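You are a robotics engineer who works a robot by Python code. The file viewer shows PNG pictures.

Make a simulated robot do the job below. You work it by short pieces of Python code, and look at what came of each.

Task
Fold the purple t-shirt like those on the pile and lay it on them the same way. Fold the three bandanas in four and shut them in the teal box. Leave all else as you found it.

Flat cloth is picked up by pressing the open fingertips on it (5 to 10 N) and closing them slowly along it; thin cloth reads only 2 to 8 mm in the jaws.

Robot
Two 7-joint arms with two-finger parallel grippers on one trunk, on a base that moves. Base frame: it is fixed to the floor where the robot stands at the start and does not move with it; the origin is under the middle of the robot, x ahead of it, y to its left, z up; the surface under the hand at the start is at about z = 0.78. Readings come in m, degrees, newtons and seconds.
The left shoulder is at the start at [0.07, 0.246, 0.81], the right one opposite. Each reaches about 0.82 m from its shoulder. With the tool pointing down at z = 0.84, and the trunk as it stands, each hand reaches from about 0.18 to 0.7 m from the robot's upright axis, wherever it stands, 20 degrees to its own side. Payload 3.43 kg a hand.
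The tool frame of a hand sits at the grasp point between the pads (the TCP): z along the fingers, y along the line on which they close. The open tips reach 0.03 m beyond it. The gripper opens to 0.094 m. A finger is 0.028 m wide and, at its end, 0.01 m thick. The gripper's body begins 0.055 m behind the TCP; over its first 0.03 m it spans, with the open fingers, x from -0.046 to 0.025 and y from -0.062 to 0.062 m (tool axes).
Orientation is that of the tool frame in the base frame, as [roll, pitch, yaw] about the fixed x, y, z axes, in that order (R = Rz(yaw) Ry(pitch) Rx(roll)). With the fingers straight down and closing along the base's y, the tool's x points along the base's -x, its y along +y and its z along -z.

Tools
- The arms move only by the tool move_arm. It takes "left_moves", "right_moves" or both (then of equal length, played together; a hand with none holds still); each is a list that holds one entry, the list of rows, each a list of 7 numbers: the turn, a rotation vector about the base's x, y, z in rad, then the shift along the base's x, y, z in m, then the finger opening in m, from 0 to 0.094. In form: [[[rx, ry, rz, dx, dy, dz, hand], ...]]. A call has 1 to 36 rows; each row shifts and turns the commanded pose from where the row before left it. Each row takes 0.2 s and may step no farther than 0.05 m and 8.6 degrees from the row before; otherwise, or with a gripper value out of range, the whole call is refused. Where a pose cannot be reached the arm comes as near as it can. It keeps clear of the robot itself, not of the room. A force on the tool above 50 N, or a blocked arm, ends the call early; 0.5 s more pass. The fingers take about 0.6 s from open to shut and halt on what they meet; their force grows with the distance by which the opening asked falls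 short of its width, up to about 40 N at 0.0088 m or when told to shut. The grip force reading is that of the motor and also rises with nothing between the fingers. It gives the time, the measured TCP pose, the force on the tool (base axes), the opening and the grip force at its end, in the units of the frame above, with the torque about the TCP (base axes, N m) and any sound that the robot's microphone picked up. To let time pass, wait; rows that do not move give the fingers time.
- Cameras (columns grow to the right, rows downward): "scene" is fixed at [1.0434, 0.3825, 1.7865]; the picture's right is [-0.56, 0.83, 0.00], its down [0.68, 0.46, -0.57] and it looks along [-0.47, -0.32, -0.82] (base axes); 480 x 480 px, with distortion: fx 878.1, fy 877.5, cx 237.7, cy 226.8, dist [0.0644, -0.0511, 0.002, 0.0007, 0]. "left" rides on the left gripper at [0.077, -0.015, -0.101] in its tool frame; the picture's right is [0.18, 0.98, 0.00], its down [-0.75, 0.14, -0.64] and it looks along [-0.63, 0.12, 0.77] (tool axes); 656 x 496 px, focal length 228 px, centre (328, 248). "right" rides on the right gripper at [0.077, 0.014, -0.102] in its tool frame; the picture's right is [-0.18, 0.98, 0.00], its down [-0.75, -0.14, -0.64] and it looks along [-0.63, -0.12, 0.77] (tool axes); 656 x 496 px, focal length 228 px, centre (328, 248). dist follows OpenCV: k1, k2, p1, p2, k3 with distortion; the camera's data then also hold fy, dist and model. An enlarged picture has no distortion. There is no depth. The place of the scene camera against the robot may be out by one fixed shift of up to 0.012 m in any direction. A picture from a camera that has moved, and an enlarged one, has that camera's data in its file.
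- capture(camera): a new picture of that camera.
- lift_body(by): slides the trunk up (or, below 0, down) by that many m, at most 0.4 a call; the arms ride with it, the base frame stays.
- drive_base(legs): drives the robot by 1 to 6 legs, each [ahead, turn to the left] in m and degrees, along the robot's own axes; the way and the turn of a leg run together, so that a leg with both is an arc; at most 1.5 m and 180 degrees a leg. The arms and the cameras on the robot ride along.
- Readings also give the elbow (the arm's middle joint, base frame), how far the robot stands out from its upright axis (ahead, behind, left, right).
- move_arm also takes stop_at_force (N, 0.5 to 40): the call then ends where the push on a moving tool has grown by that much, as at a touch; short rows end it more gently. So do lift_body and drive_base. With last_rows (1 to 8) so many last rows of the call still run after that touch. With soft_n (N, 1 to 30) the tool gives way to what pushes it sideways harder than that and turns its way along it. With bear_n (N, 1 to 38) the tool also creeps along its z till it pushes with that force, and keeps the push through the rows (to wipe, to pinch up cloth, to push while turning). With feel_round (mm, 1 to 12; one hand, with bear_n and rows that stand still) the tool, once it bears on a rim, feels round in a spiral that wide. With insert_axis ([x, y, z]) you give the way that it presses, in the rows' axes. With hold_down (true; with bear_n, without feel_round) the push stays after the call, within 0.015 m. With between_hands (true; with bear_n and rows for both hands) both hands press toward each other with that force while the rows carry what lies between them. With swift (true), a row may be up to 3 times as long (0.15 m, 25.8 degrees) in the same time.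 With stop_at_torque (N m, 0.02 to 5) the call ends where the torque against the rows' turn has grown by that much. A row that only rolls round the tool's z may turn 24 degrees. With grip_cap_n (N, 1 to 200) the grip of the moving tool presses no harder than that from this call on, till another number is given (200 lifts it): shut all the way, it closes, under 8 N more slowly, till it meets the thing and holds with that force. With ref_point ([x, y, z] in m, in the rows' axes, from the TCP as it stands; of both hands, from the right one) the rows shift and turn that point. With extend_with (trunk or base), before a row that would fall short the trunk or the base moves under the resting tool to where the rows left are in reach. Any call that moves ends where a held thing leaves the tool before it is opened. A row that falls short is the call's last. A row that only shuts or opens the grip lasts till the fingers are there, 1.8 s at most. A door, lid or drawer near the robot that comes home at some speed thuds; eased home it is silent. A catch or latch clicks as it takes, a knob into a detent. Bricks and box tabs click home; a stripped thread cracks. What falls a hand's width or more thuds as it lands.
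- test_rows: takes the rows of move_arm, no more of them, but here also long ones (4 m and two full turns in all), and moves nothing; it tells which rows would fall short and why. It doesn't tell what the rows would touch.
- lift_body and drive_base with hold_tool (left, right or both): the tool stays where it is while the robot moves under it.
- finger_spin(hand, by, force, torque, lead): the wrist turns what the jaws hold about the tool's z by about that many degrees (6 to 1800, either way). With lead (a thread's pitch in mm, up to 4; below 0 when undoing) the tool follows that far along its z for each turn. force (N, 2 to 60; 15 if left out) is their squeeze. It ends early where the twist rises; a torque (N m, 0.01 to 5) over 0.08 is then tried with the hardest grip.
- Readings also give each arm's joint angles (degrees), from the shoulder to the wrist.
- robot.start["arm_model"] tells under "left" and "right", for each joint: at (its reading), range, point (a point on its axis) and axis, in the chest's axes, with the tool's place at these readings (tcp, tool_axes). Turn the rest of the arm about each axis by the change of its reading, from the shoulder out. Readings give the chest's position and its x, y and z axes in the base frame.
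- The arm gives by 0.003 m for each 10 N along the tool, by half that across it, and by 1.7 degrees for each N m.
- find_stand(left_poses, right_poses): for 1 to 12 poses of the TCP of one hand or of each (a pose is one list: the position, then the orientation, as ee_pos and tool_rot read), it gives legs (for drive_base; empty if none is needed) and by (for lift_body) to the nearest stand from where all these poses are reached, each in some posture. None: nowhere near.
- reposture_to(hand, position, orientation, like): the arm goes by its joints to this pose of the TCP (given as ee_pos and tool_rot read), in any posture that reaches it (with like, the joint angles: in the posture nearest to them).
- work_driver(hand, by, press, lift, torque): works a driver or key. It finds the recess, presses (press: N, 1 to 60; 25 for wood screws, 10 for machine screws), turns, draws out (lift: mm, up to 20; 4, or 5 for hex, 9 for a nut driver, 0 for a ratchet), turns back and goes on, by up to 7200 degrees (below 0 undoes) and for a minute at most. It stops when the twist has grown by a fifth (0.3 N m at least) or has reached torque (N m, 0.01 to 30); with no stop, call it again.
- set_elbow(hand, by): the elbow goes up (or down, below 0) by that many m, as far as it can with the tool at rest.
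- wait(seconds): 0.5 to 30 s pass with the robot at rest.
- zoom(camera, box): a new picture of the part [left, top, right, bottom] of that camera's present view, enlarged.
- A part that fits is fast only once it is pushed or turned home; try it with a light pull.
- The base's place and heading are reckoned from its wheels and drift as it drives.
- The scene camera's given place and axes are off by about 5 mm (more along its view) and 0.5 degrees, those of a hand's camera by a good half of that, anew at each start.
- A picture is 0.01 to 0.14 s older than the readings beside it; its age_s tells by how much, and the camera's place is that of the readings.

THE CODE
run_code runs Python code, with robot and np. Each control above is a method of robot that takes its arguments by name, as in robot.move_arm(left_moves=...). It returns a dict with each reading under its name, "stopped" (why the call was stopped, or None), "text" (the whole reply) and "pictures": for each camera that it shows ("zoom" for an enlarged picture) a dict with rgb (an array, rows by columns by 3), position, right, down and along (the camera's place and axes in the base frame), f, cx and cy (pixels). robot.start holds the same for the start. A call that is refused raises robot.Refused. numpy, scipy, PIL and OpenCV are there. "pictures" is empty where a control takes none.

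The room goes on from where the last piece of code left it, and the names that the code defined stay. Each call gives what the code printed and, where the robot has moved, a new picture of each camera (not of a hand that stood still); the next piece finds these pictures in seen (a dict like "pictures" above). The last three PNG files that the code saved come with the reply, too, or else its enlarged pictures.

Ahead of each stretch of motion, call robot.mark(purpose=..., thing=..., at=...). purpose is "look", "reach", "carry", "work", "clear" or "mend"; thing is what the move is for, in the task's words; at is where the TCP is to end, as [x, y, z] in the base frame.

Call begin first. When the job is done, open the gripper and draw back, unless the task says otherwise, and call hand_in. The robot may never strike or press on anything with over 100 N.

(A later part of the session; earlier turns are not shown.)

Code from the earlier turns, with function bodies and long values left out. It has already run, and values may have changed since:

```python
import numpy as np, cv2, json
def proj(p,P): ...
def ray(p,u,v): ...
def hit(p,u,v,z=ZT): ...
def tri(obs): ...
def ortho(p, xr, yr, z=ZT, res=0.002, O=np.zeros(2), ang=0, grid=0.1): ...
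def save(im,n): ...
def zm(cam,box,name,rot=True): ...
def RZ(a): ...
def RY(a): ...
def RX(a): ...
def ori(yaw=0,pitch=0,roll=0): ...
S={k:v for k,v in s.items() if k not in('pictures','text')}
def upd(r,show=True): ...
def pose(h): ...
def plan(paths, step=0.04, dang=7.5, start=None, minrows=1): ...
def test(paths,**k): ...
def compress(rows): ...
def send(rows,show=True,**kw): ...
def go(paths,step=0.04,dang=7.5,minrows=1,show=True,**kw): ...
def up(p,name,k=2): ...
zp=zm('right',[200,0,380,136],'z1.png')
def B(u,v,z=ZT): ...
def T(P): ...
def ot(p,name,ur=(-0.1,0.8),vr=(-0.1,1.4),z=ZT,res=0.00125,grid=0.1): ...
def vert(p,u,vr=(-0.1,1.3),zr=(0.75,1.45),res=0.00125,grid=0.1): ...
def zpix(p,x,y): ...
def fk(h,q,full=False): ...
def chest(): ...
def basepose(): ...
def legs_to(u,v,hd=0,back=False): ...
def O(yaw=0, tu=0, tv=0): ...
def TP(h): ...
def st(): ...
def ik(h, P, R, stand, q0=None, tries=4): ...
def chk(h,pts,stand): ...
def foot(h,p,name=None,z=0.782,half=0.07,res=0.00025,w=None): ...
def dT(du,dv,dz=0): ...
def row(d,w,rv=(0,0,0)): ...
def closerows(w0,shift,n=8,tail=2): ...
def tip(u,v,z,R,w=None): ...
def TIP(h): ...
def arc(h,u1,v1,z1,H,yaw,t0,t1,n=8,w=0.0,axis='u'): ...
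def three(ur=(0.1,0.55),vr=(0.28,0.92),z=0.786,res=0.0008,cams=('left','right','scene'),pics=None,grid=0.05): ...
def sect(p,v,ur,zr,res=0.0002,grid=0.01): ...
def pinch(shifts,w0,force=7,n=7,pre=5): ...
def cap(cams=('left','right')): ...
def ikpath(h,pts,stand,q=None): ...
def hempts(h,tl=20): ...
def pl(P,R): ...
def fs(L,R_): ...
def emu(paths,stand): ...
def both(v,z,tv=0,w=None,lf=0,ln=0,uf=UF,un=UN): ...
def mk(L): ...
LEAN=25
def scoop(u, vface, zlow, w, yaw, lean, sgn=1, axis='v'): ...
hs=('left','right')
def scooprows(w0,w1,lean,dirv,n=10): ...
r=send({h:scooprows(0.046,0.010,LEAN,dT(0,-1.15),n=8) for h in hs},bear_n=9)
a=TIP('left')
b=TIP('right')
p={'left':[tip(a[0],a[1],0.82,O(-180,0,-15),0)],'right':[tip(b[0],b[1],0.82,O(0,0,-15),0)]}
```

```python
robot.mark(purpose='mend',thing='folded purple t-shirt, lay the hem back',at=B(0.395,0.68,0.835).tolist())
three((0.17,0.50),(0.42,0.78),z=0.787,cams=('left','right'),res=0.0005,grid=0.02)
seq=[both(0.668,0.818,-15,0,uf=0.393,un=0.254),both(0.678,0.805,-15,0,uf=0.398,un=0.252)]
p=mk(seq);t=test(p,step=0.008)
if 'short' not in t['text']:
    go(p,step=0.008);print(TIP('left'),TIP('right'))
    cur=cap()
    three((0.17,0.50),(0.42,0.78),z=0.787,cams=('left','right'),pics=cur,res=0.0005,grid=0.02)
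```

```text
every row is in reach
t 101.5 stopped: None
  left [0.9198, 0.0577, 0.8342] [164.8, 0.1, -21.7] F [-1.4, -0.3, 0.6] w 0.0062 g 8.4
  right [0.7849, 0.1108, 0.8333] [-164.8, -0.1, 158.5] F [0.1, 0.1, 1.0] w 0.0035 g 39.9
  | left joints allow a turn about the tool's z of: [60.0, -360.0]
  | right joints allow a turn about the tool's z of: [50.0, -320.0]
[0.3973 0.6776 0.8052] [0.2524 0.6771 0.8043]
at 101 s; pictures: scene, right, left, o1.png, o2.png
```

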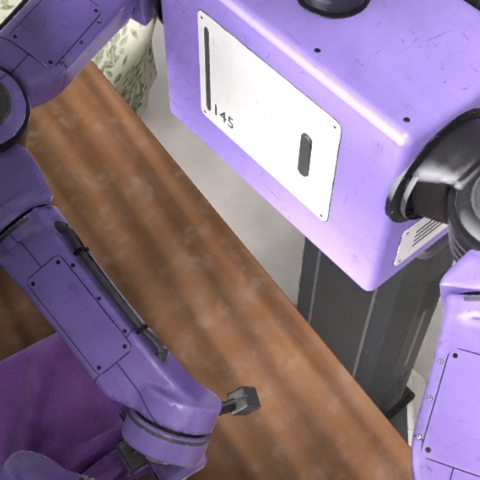

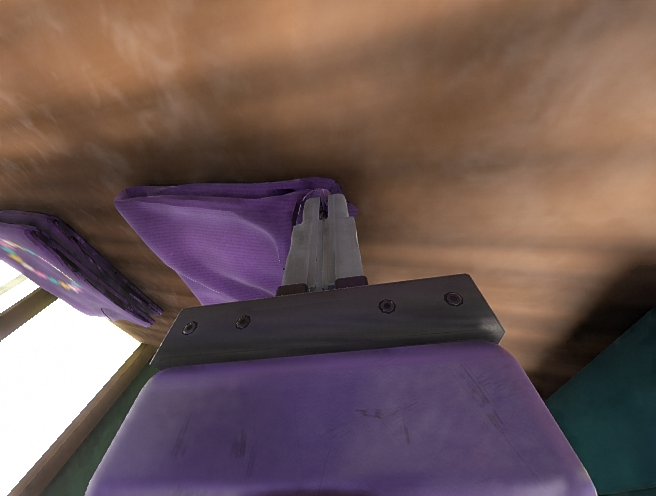

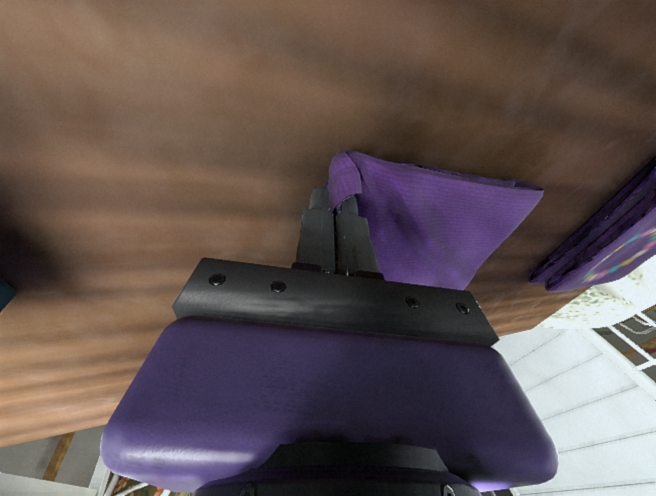

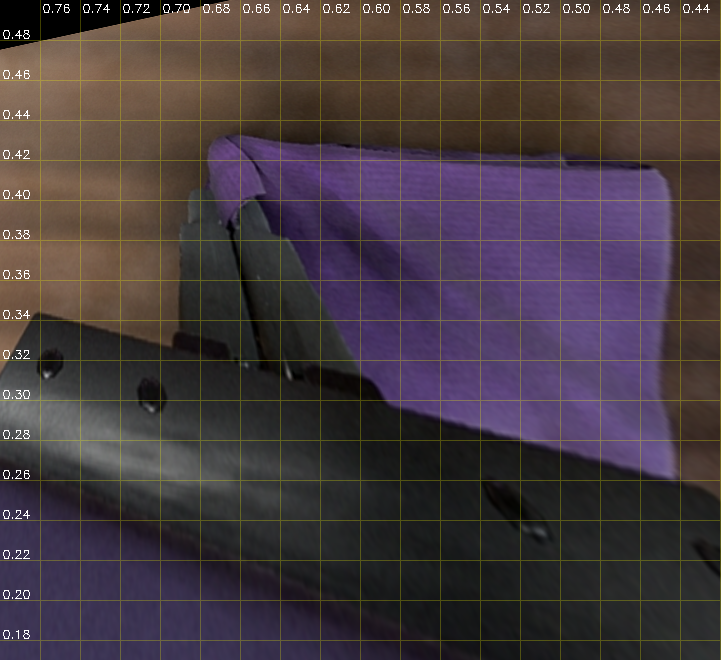

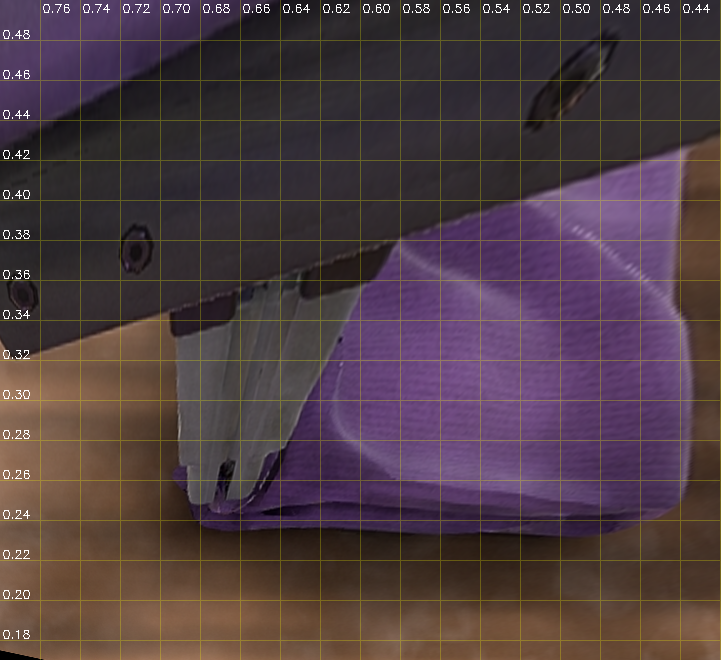

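```python
robot.mark(purpose='reach',thing='folded purple t-shirt, at its fold',at=B(0.405,0.50,0.82).tolist())
go(mk([both(0.681,0.809,-13,0.02,uf=0.398,un=0.252)]),step=0.003,minrows=3,show=False)
seq=[both(0.684,0.835,-10,0.03,uf=0.398,un=0.252),both(0.62,0.875,-4,0.036,uf=0.40,un=0.25),both(0.53,0.875,0,0.036,uf=0.403,un=0.25)]
p=mk(seq);t=test(p,step=0.025)
if 'short' not in t['text']:
    go(p,step=0.025);st()
    cur=cap(('left','right','scene'))
    three((0.17,0.50),(0.42,0.78),z=0.792,pics=cur,res=0.0005,grid=0.02)
```

```text
every row is in reach
t 105.1 stopped: None
  left [0.8673, -0.0881, 0.9047] [180.0, 0.1, -21.6] F [0.0, 0.2, -0.1] w 0.0354 g 0.1
  right [0.7248, -0.0312, 0.9053] [-180.0, 0.3, 158.2] F [-0.4, 0.2, -0.1] w 0.0356 g 0.2
  | left joints allow a turn about the tool's z of: [90.0, -290.0]
  | right joints allow a turn about the tool's z of: [50.0, -310.0]
  left T [0.4024 0.5306 0.9047] q [84.4, 2.8, 84.8, 74.5, -62.9, -100.3, -83.5] elbow [0.2388 0.8197 1.136 ]
  right T [0.249  0.5308 0.9053] q [95.7, 33.2, 71.9, 127.1, -69.1, -89.7, 127.0] elbow [0.2775 0.2077 1.183 ]
at 105 s; pictures: scene, right, left, o1.png, o2.png, o3.png
```

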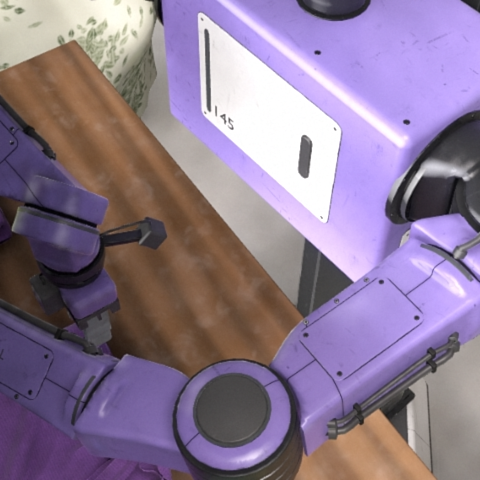

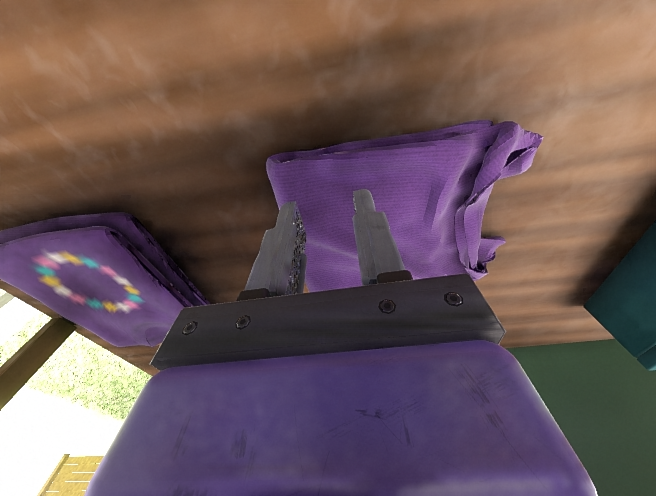

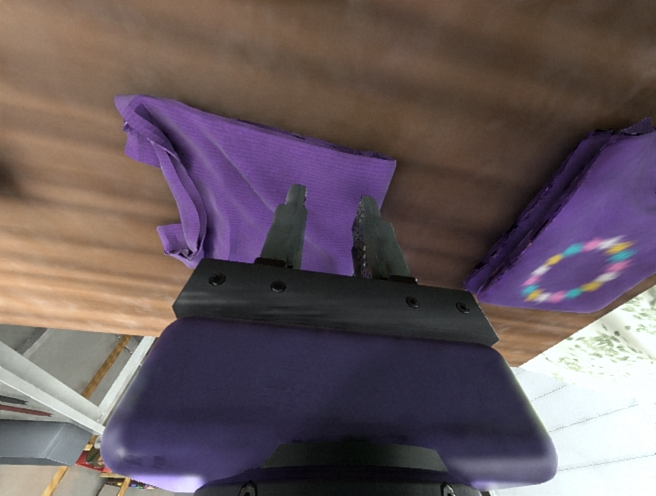

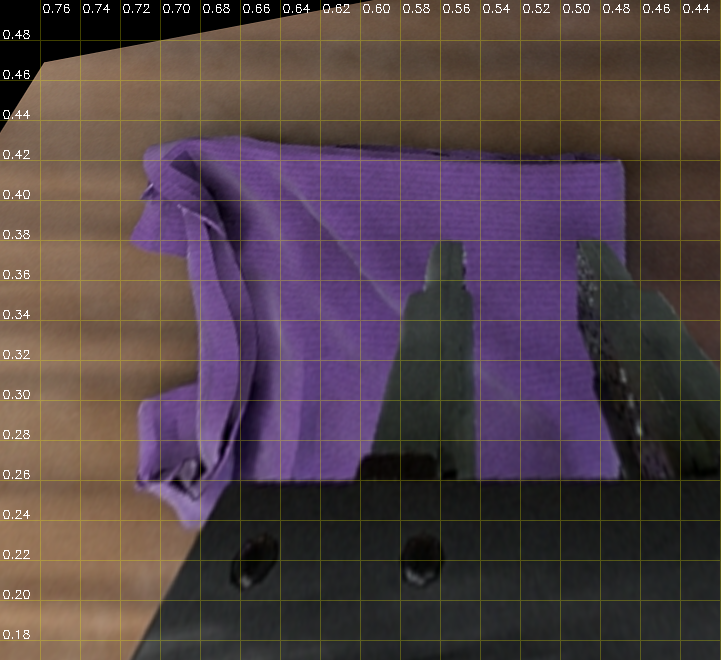

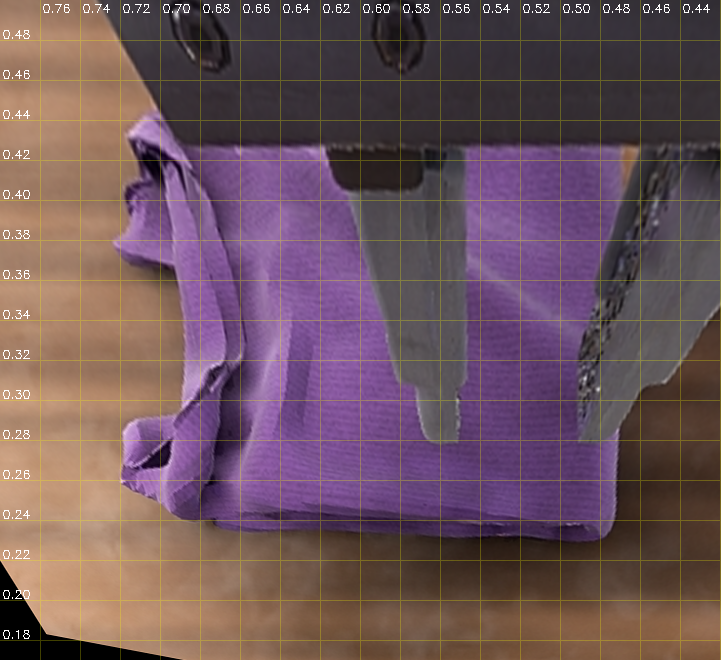

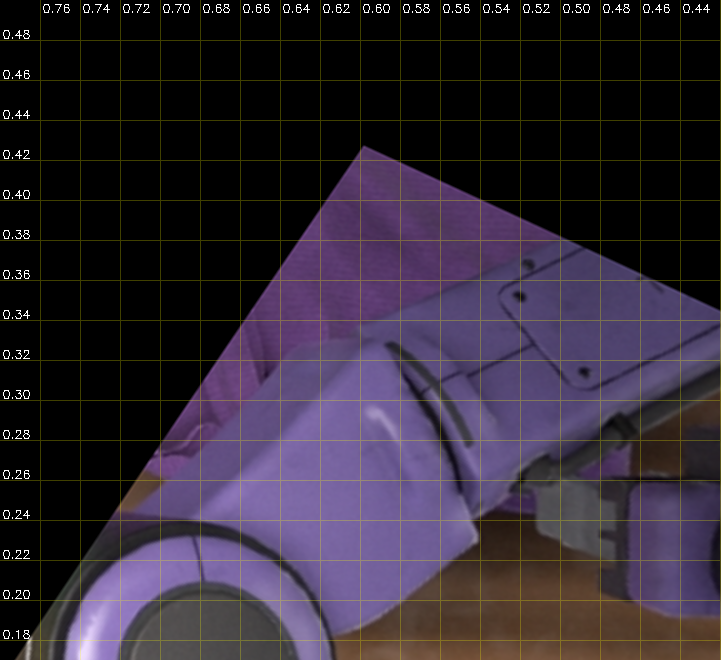

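```python
def pair(uc,vc,z,ang,tu=0,w=0.0,half=0.082,tv=0):
    # ang 0: left hand far; ang 90: left hand on the left
    a=np.radians(ang);du,dv=half*np.cos(a),half*np.sin(a)
    return tip(uc+du,vc+dv,z,O(-180+ang,tu,tv),w),tip(uc-du,vc-dv,z,O(ang,tu,tv),w)
lift=[pair(0.329,0.495,0.80,0,w=0.036),pair(0.329,0.479,0.79,0),pair(0.325,0.505,0.87,0,3),pair(0.305,0.555,0.96,20,14),pair(0.305,0.57,1.04,60,27),pair(0.33,0.57,1.07,90,35)]
print('lift');test(mk(lift),step=0.03)
for stn in[(-0.13,0.541,-35,1.165),(-0.13,0.541,-28,1.165),(-0.16,0.538,-33,1.165)]:
    lay=[pair(0.40,0.21,1.085,90,50),pair(0.50,0.21,1.075,90,70),pair(0.48,0.21,1.02,90,68),pair(0.38,0.21,0.90,90,58),pair(0.27,0.21,0.83,90,45),pair(0.235,0.21,0.84,90,45,0.03)]
    pp=emu(mk(lay),stn);pp={h:[lift[3][i],lift[-1][i]]+pp[h] for i,h in enumerate(hs)}
    print(stn,len(plan(pp)['left']));test(pp)
```

```text
lift
every row is in reach
(-0.13, 0.541, -35, 1.165) 32
every row is in reach
(-0.13, 0.541, -28, 1.165) 32
every row is in reach
(-0.16, 0.538, -33, 1.165) 32
every row is in reach
at 105 s; pictures: scene
```

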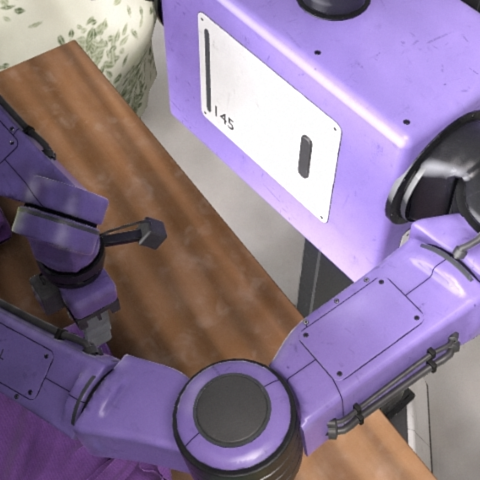

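```python
p=mk([pair(0.329,0.502,0.845,0,w=0.037),pair(0.329,0.496,0.812,0,w=0.037)])
go(p,step=0.02);st()
cur=cap()
save(np.hstack([foot('left',cur['left'],z=0.793)[:555,:555],foot('right',cur['right'],z=0.793)[:555,:555]]),'o1.png')
za=zm('right',[230,110,450,290],'z1.png');zb=zm('left',[210,110,430,290],'z2.png')
```

```text
t 106.6 stopped: None
  left [0.8628, -0.1235, 0.8424] [180.0, 0.0, -21.7] F [-0.1, 0.1, 0.4] w 0.0354 g 0.1
  right [0.7105, -0.0636, 0.842] [179.9, -0.1, 158.2] F [-0.8, 0.3, 0.0] w 0.0356 g 0.0
  | left joints allow a turn about the tool's z of: [80.0, -280.0]
  | right joints allow a turn about the tool's z of: [50.0, -290.0]
  left T [0.4113 0.496  0.8424] q [78.2, -6.9, 81.2, 60.0, -68.9, -93.0, -90.2] elbow [0.2318 0.7696 1.106 ]
  right T [0.2477 0.4955 0.842 ] q [87.6, 39.1, 66.4, 127.3, -82.7, -84.6, 122.7] elbow [0.2639 0.1797 1.147 ]
at 107 s; pictures: scene, right, left, o1.png, z1.png, z2.png
```

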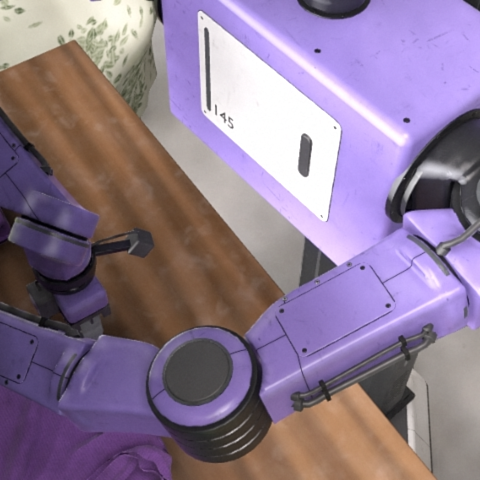

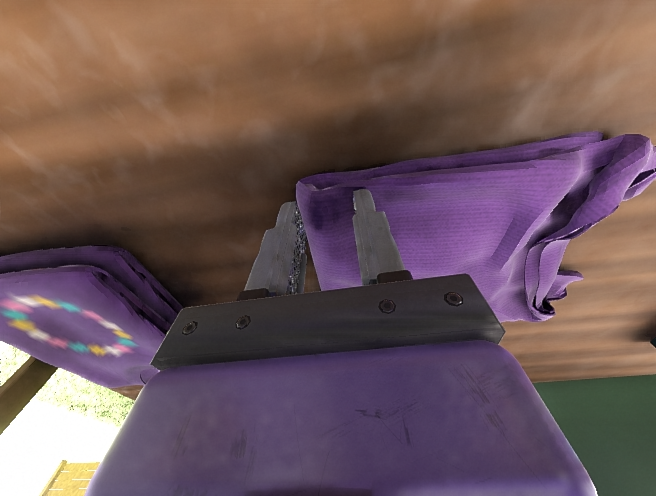

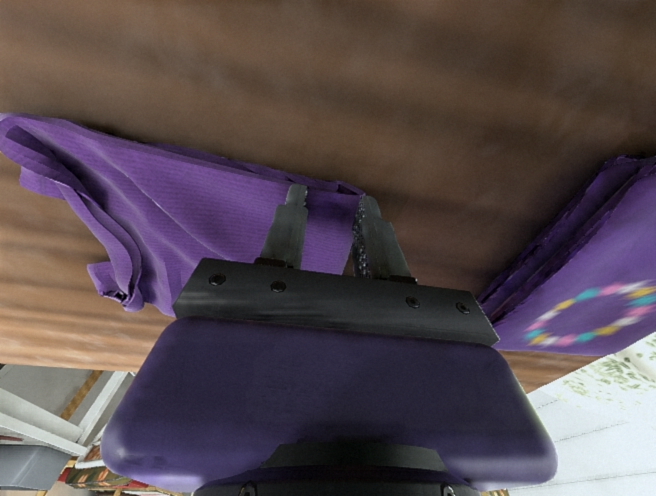

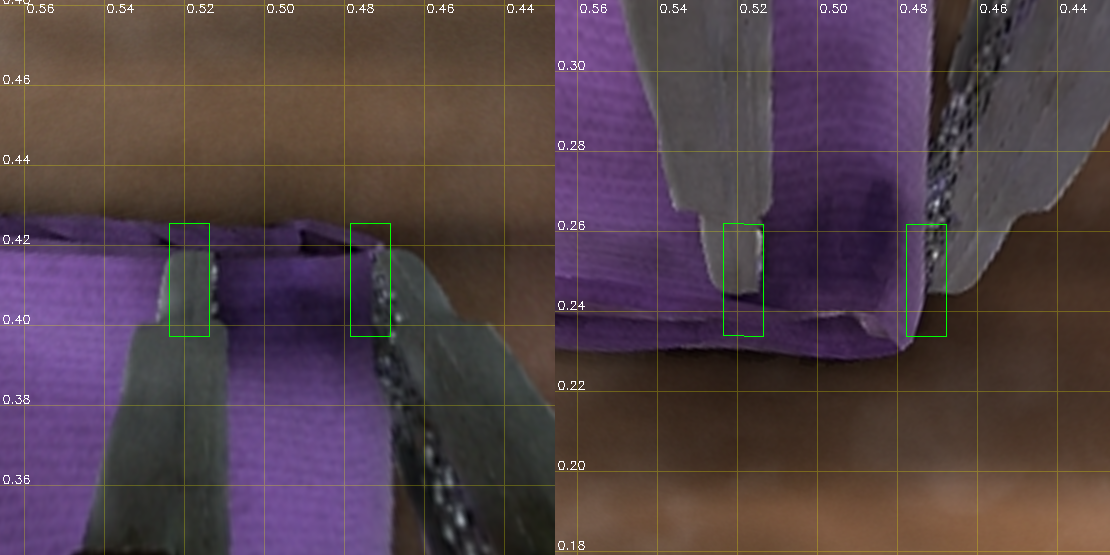

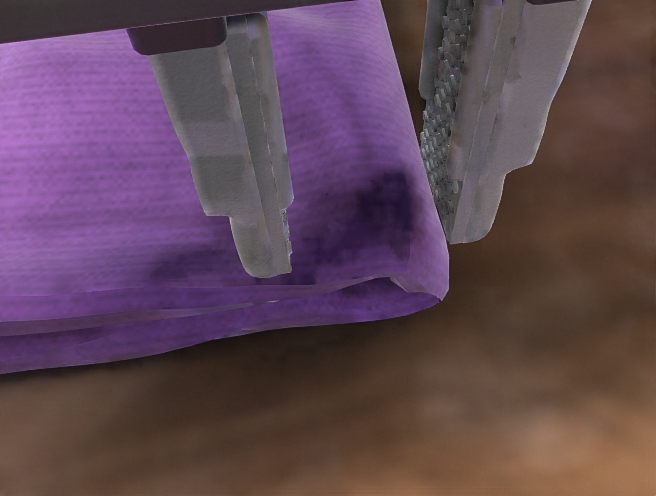

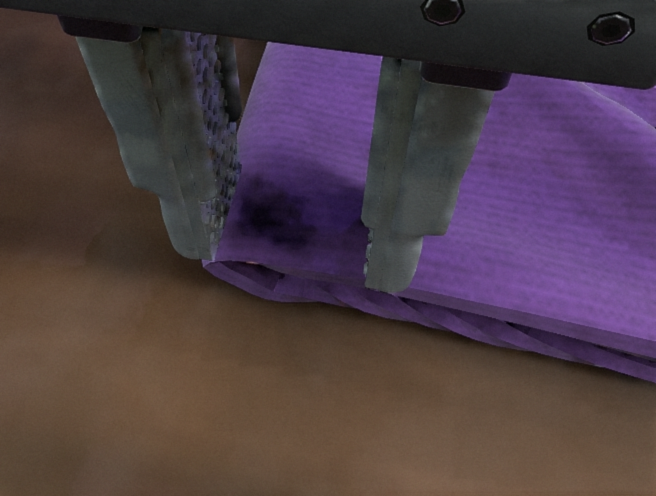

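```python
go(mk([pair(0.3285,0.499,0.796,0,w=0.037,half=0.0805)]),step=0.01,show=False)
pinch({'left':dT(0,-0.015),'right':dT(0,-0.015)},{'left':0.036,'right':0.036},force=8,n=7)
za=zm('right',[230,110,450,290],'z1.png');zb=zm('left',[210,110,430,290],'z2.png')
```

```text
touch {'left': (array([0.4092, 0.4979, 0.8196]), [-0.4, -0.8, 5.3]), 'right': (array([0.2477, 0.4992, 0.8208]), [-0.3, -0.4, 4.0])} None
touch {'left': (array([0.4092, 0.4979, 0.8191]), [-0.7, -1.1, 7.0]), 'right': (array([0.2479, 0.499 , 0.8197]), [-0.7, -0.1, 6.5])} None
t 112.0 stopped: None
  left [0.856, -0.133, 0.8183] [179.9, -0.2, -21.7] F [0.7, 2.1, 9.0] w 0.0022 g 36.7
  right [0.7065, -0.0724, 0.8189] [-179.9, 0.1, 158.7] F [0.6, 2.0, 9.2] w 0.0081 g 9.9
  | left joints allow a turn about the tool's z of: [80.0, -280.0]
  | right joints allow a turn about the tool's z of: [50.0, -290.0]
  left T [0.4085 0.4847 0.8183] q [75.1, -10.3, 80.4, 54.9, -71.6, -90.6, -92.3] elbow [0.2255 0.7531 1.092 ]
  right T [0.2472 0.4858 0.8189] q [85.8, 39.9, 63.7, 126.2, -87.4, -81.8, 120.6] elbow [0.2613 0.1755 1.138 ]
at 112 s; pictures: scene, right, left, z1.png, z2.png
```

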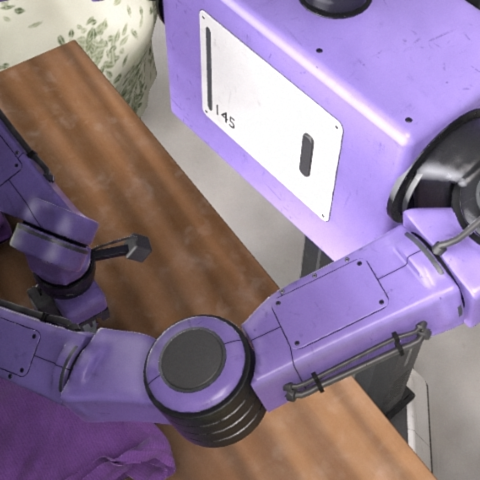

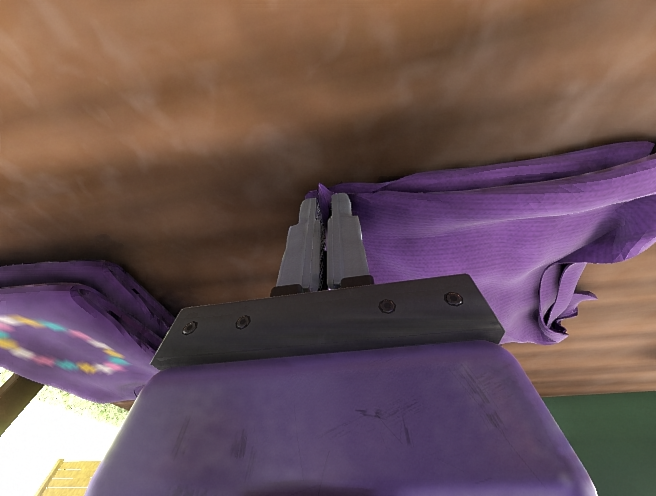

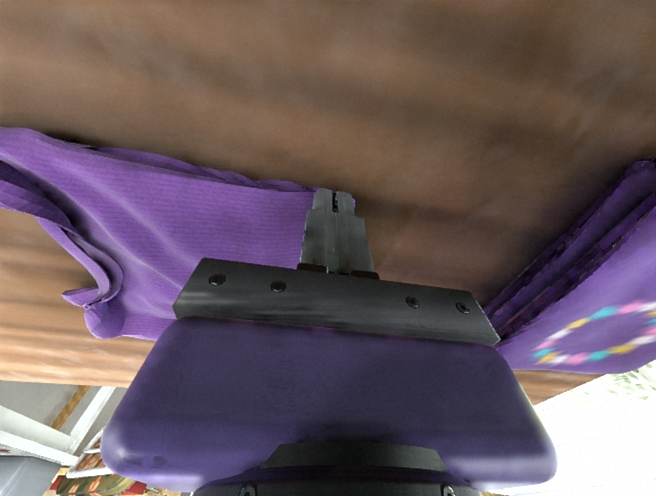

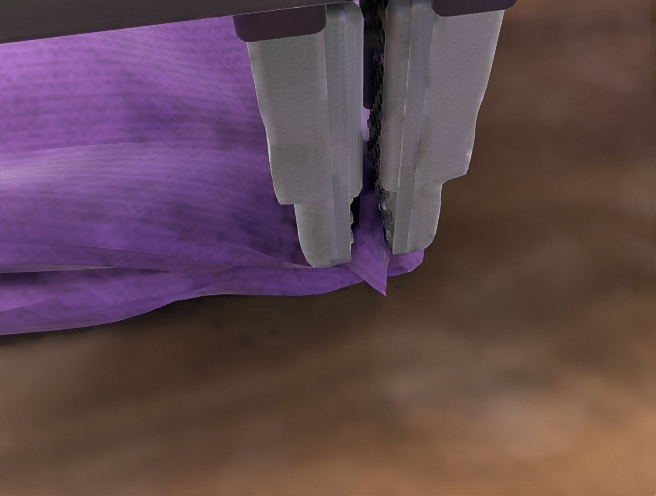

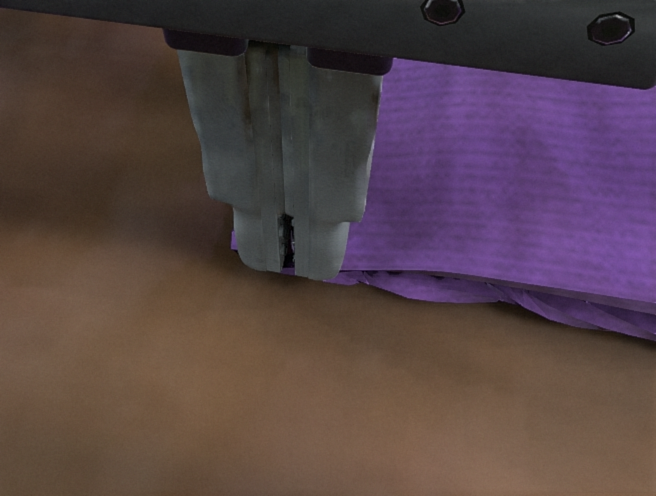

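```python
robot.mark(purpose='carry',thing='folded purple t-shirt to the pile',at=B(0.26,0.29,0.85).tolist())
p=mk([pair(0.328,0.492,0.83,0,0,half=0.082),pair(0.323,0.515,0.885,2,4,half=0.083)])
go(p,step=0.018);st()
za=zm('right',[200,90,520,330],'z1.png');zb=zm('left',[140,90,460,330],'z2.png')
```

```text
t 114.0 stopped: None
  left [0.8639, -0.1014, 0.9114] [179.6, -3.9, -19.7] F [-0.9, -0.2, 0.2] w 0.0019 g 36.0
  right [0.7077, -0.0464, 0.9115] [-179.8, 3.7, 160.2] F [0.2, -0.3, -1.1] w 0.0073 g 6.6
  | left joints allow a turn about the tool's z of: [90.0, -280.0]
  | right joints allow a turn about the tool's z of: [50.0, -310.0]
  left T [0.4042 0.517  0.9114] q [86.8, 1.6, 82.6, 75.9, -65.7, -96.2, -80.4] elbow [0.2392 0.8134 1.148 ]
  right T [0.2387 0.5104 0.9115] q [98.9, 36.7, 69.3, 133.5, -73.0, -89.2, 128.3] elbow [0.2689 0.1914 1.196 ]
at 114 s; pictures: scene, right, left, z1.png, z2.png
```

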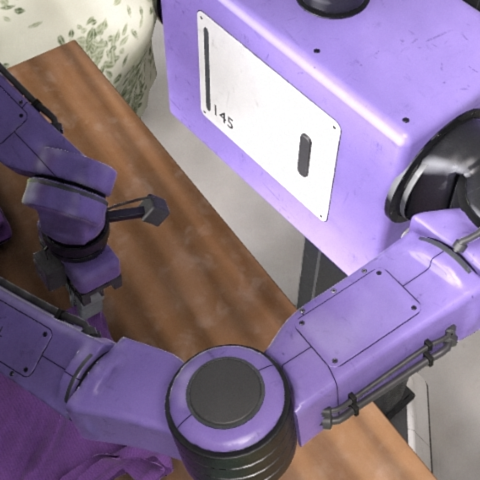

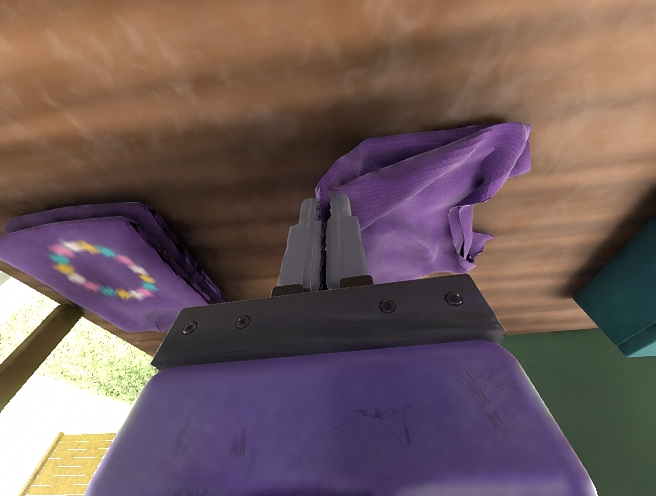

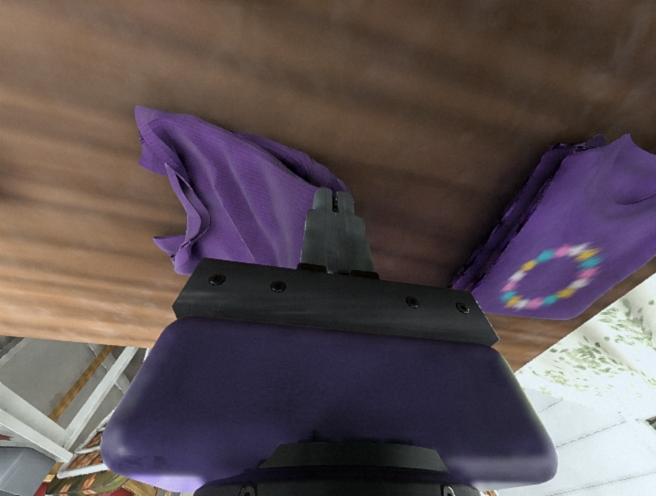

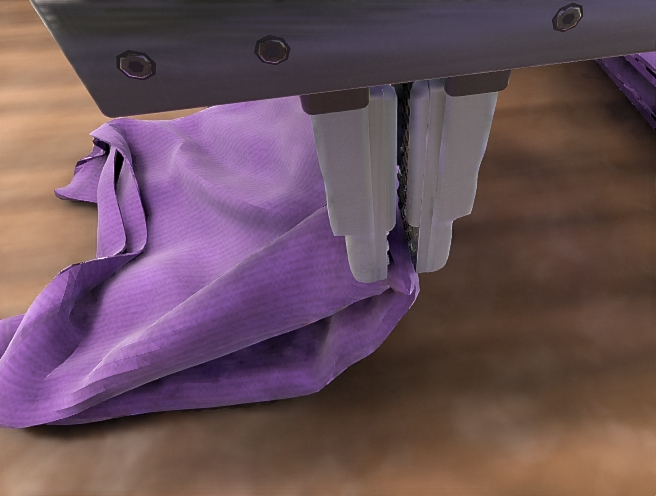

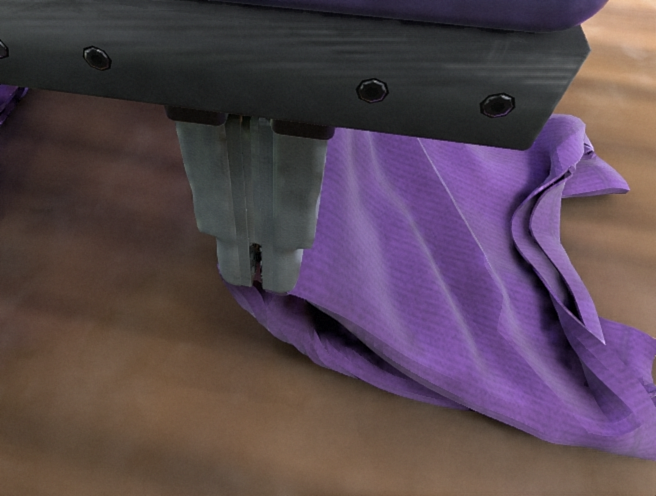

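```python
H=0.085
p=mk([pair(0.308,0.56,0.965,12,14,half=H),pair(0.305,0.58,1.04,45,26,half=H),pair(0.33,0.565,1.075,90,35,half=H)])
t=test(p,step=0.022,dang=5)
if 'short' not in t['text']:
    go(p,step=0.022,dang=5);st()
```

```text
every row is in reach
t 119.3 stopped: None
  left [0.8278, 0.0562, 1.0996] [145.2, 0.0, 68.3] F [-1.9, -2.2, 1.3] w 0.0019 g 36.0
  right [0.7653, -0.1023, 1.0994] [-144.9, -0.1, -111.5] F [-0.6, 0.0, -2.4] w 0.007 g 4.1
  | left joints allow a turn about the tool's z of: [210.0, -150.0]
  | right joints allow a turn about the tool's z of: [130.0, -240.0]
  left T [0.3124 0.6501 1.0996] q [122.5, 37.3, 79.7, 132.4, -71.1, -94.4, 28.8] elbow [0.1428 0.9774 1.297 ]
  right T [0.3129 0.4797 1.0994] q [105.5, 47.0, 95.5, 139.9, -63.3, -121.5, 48.7] elbow [0.2372 0.1466 1.23  ]
at 120 s; pictures: scene, right, left
```

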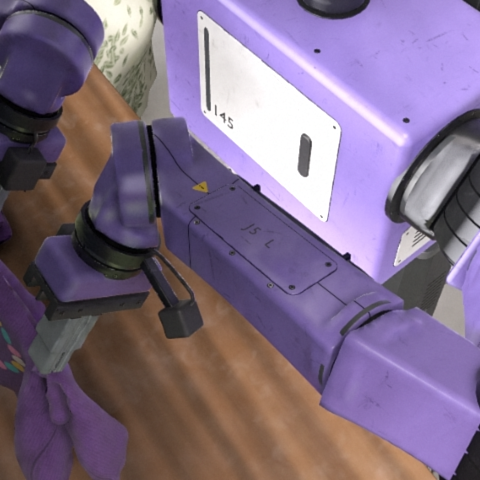

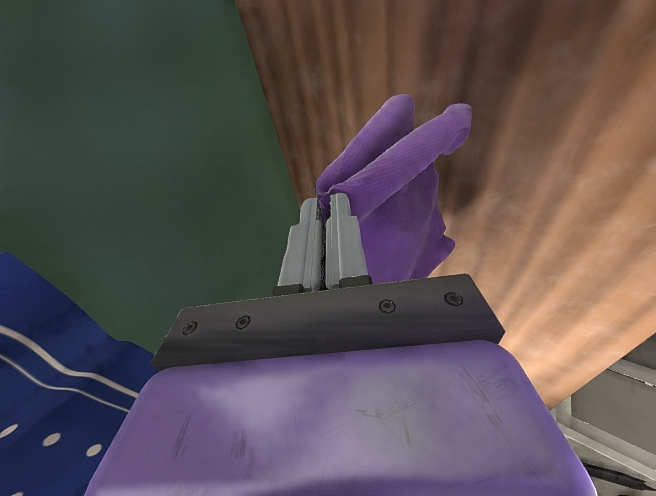

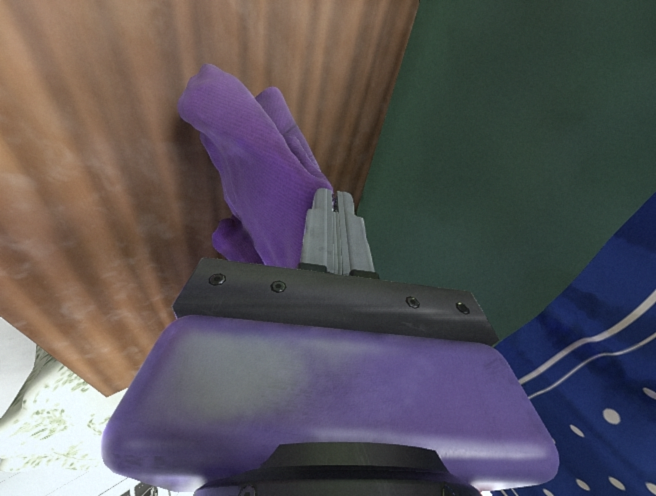

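```python
za=zm('right',[280,70,520,290],'z1.png');zb=zm('left',[140,40,400,280],'z2.png');zc=zm('scene',[0,280,200,480],'z3.png')
```

```text
at 121 s; pictures: z1.png, z2.png, z3.png
```

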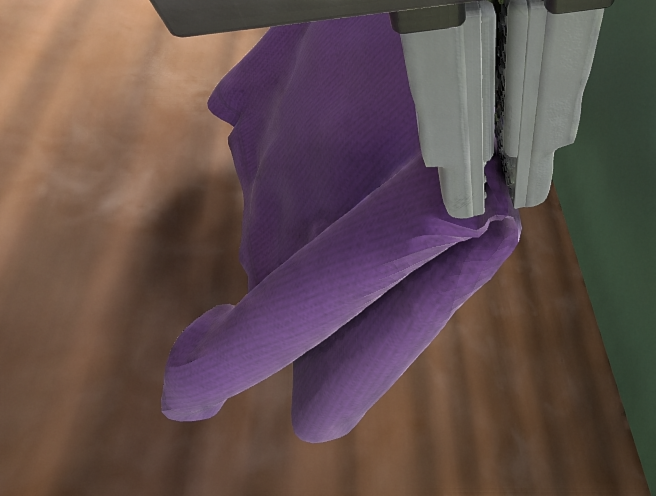

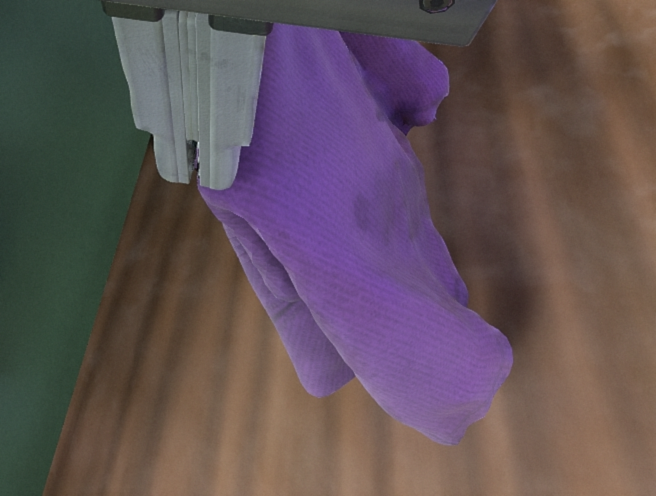

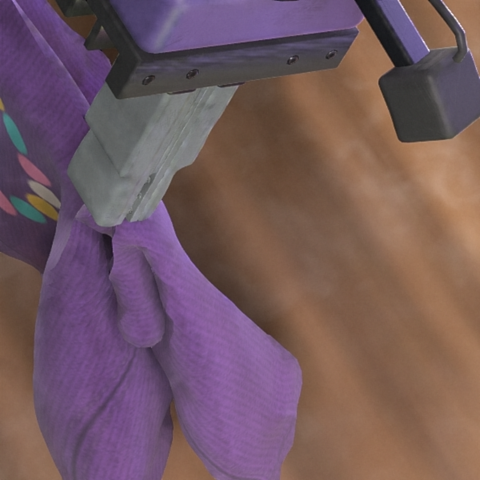

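```python
upd(robot.drive_base(legs=[[-0.04,0],[0,-37]]),False);print(basepose(),TIP('left'),TIP('right'),S['left_width'],S['right_width'])
def pair2(uc,vc,z,tu,sw=-12,w=0.0,half=0.085):
    return tip(uc,vc+half,z,RZ(sw)*O(-90,tu),w),tip(uc,vc-half,z,RZ(sw)*O(90,tu),w)
p=mk([pair2(0.34,0.255,1.085,58,-20),pair2(0.45,0.225,1.085,76),pair2(0.525,0.215,1.075,78)])
t=test(p,step=0.025,dang=6)
if 'short' not in t['text']:
    go(p,step=0.025,dang=6);st()
    cur=cap()
    up(cur['left'],'l.png');up(cur['right'],'r.png')
```

```text
(np.float64(-0.1352), np.float64(0.545), np.float64(-30.031314686431706)) [0.2665 0.3728 1.0747] [0.1646 0.2369 1.0745] 0.0019 0.0067
every row is in reach
t 127.9 stopped: None
  left [0.8705, -0.3311, 1.0811] [102.0, 0.1, 56.5] F [-4.5, -1.6, 2.1] w 0.0019 g 36.0
  right [0.8075, -0.4885, 1.0814] [-102.1, 0.1, -123.6] F [-2.5, 1.5, -3.9] w 0.0043 g 39.6
  | left joints allow a turn about the tool's z of: [240.0, -160.0]
  | right joints allow a turn about the tool's z of: [220.0, -220.0]
  left T [0.4951 0.3059 1.0811] q [114.9, 17.3, 53.2, 96.2, -120.8, -93.7, 55.7] elbow [0.313  0.6437 1.272 ]
  right T [0.4947 0.1364 1.0814] q [79.7, 24.8, 97.1, 77.3, -157.1, -41.5, -7.6] elbow [-0.0078  0.0782  1.123 ]
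at 129 s; pictures: scene, right, left, l.png, r.png
```

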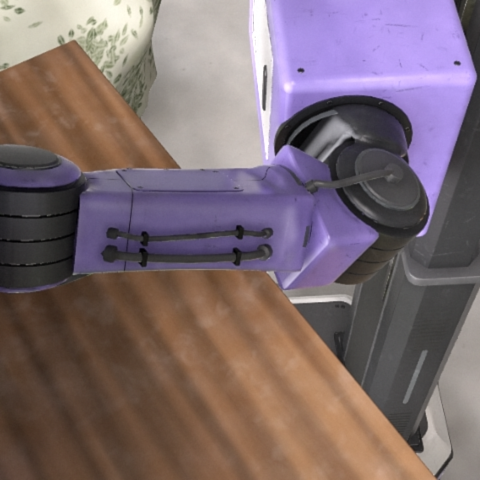

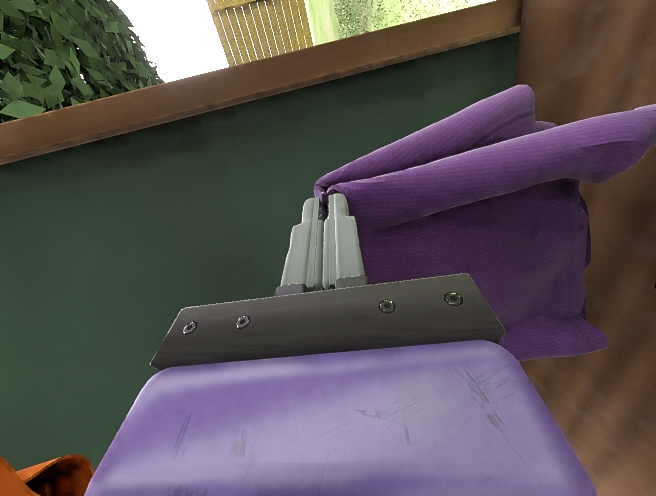

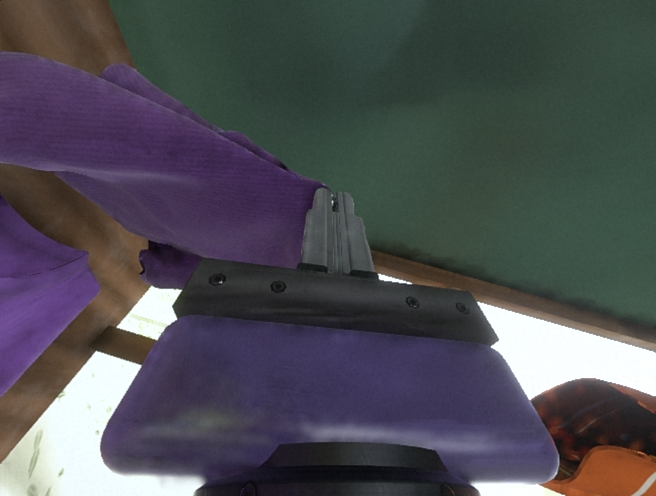

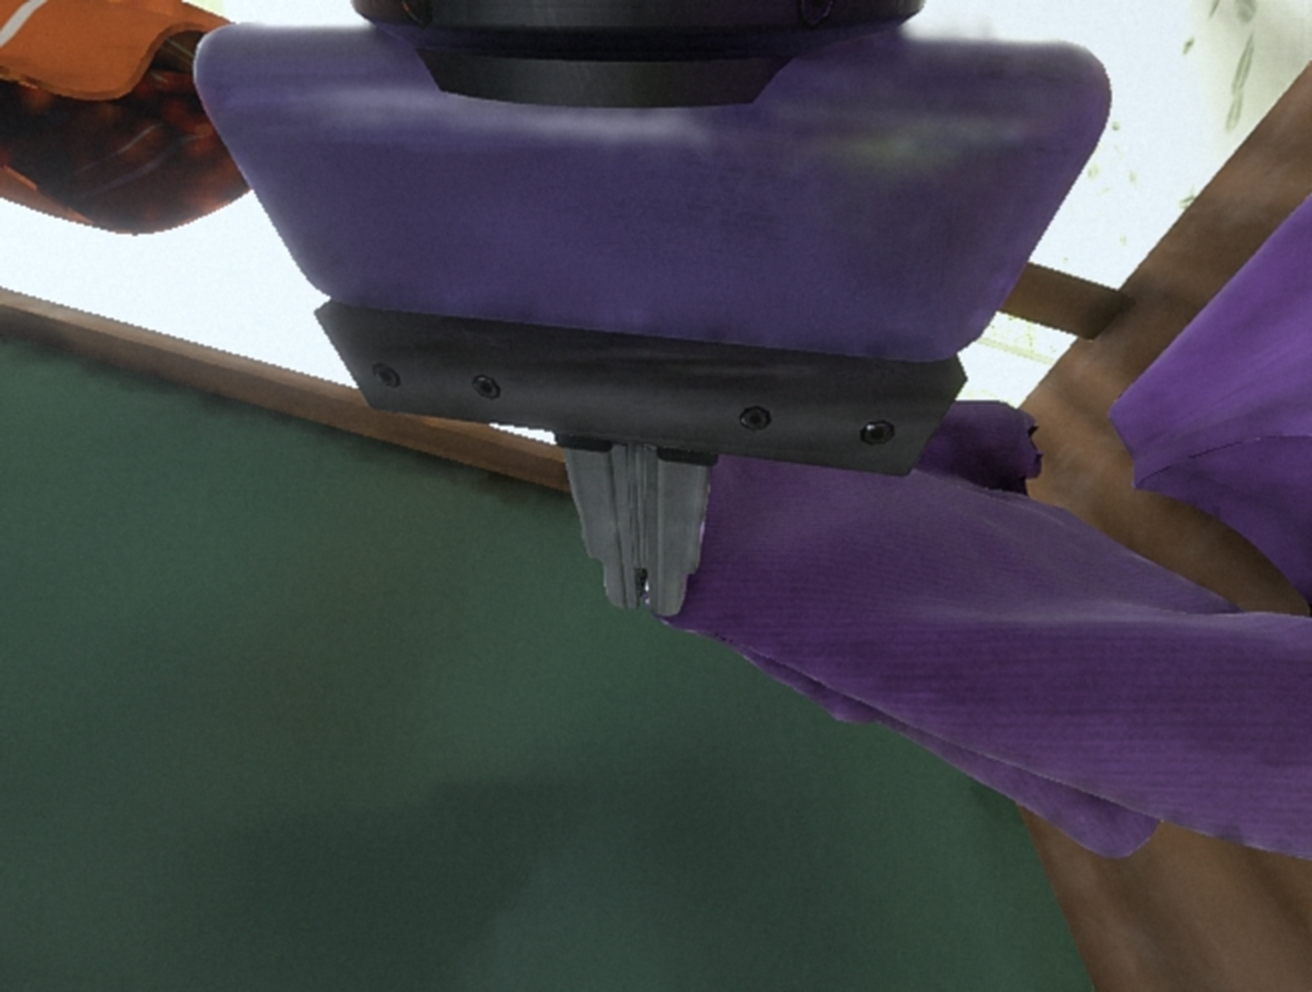

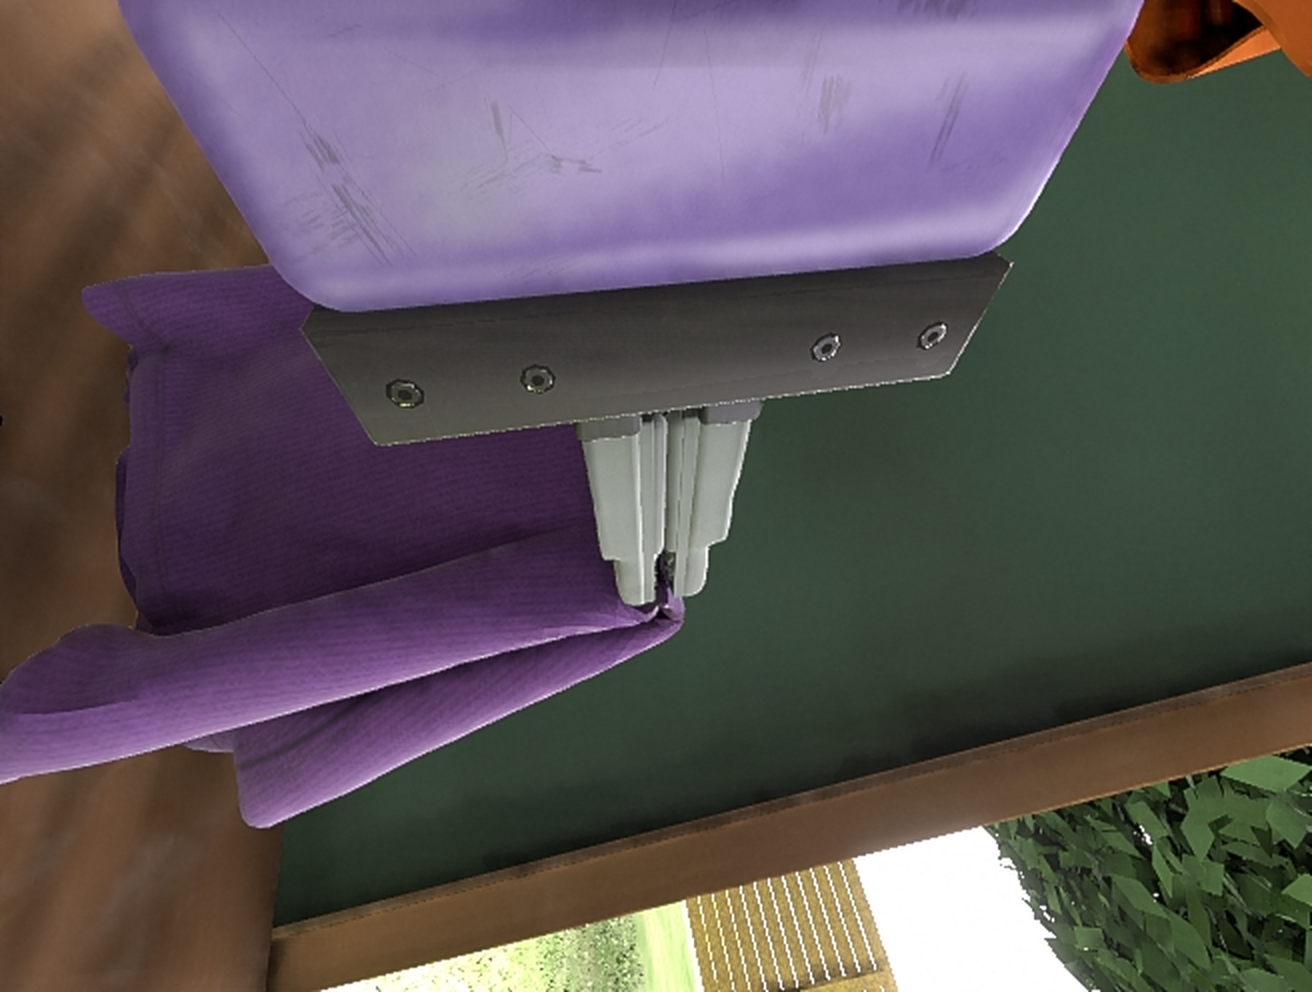

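```python
def U2(p,x,y): return ((1311-x)/2,(991-y)/2)
pl_=cur['left']
print('neck pt right',T(hit(pl_,*U2(pl_,1138,487),0.808)),'corner',T(hit(pl_,*U2(pl_,1110,415),0.806)))
print('post foot',T(hit(pl_,*U2(pl_,1132,298))),T(hit(pl_,*U2(pl_,1095,338))))
print('table right edge',T(hit(pl_,*U2(pl_,1311,90))),T(hit(pl_,*U2(pl_,1025,400))),'back',T(hit(pl_,*U2(pl_,1015,805))),T(hit(pl_,*U2(pl_,1092,988))))
pr_=cur['right']
print('table far right corner',T(hit(pr_,*U2(pr_,272,932))),T(hit(pr_,*U2(pr_,280,830))))
print('first look: neck',T(hit(zp,655-340,495-32,0.808)),T(hit(zp,655-205,495-60,0.808)),'corner',T(hit(zp,655-405,495-36,0.806)))
```

```text
neck pt right [0.5098 0.154  0.808 ] corner [0.4907 0.0992 0.806 ]
post foot [0.4334 0.0083 0.78  ] [0.4643 0.0069 0.78  ]
table right edge [0.3167 0.0051 0.78  ] [ 0.527  -0.0078  0.78  ] back [0.7084 0.2561 0.78  ] [0.7075 0.3425 0.78  ]
table far right corner [0.7012 0.0341 0.78  ] [0.6977 0.0864 0.78  ]
first look: neck [0.5042 0.1563 0.808 ] [0.5016 0.2628 0.808 ] corner [0.4912 0.1092 0.806 ]
at 129 s; pictures: none, as the robot has not moved
```

```python
p=mk([pair2(0.515,0.208,1.04,76),pair2(0.45,0.206,0.995,72,-10),pair2(0.375,0.205,0.93,64,-7),pair2(0.305,0.205,0.862,54,-4)])
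t=test(p,step=0.02,dang=6)
if 'short' not in t['text']:
    go(p,step=0.02,dang=6);st()
    cur=cap()
    three((0.2,0.62),(0.02,0.40),z=0.82,cams=('left','right'),pics=cur,res=0.0006,grid=0.05)
```

```text
every row is in reach
t 133.7 stopped: None
  left [0.6664, -0.2654, 0.8797] [126.0, -0.1, 64.4] F [-2.3, -1.3, 1.3] w 0.0019 g 35.9
  right [0.6042, -0.4235, 0.8793] [-125.7, -0.2, -115.7] F [-2.1, -0.3, -3.7] w 0.0043 g 40.0
  | left joints allow a turn about the tool's z of: [250.0, -90.0]
  | right joints allow a turn about the tool's z of: [230.0, -180.0]
  left T [0.2812 0.2916 0.8797] q [94.5, -3.8, 57.2, 96.2, -92.7, -114.5, 84.3] elbow [0.2781 0.5394 1.175 ]
  right T [0.2818 0.1217 0.8793] q [70.3, 57.6, 82.5, 111.1, -150.8, -37.9, -14.5] elbow [-0.1651  0.0136  1.104 ]
at 134 s; pictures: scene, right, left, o1.png, o2.png
```

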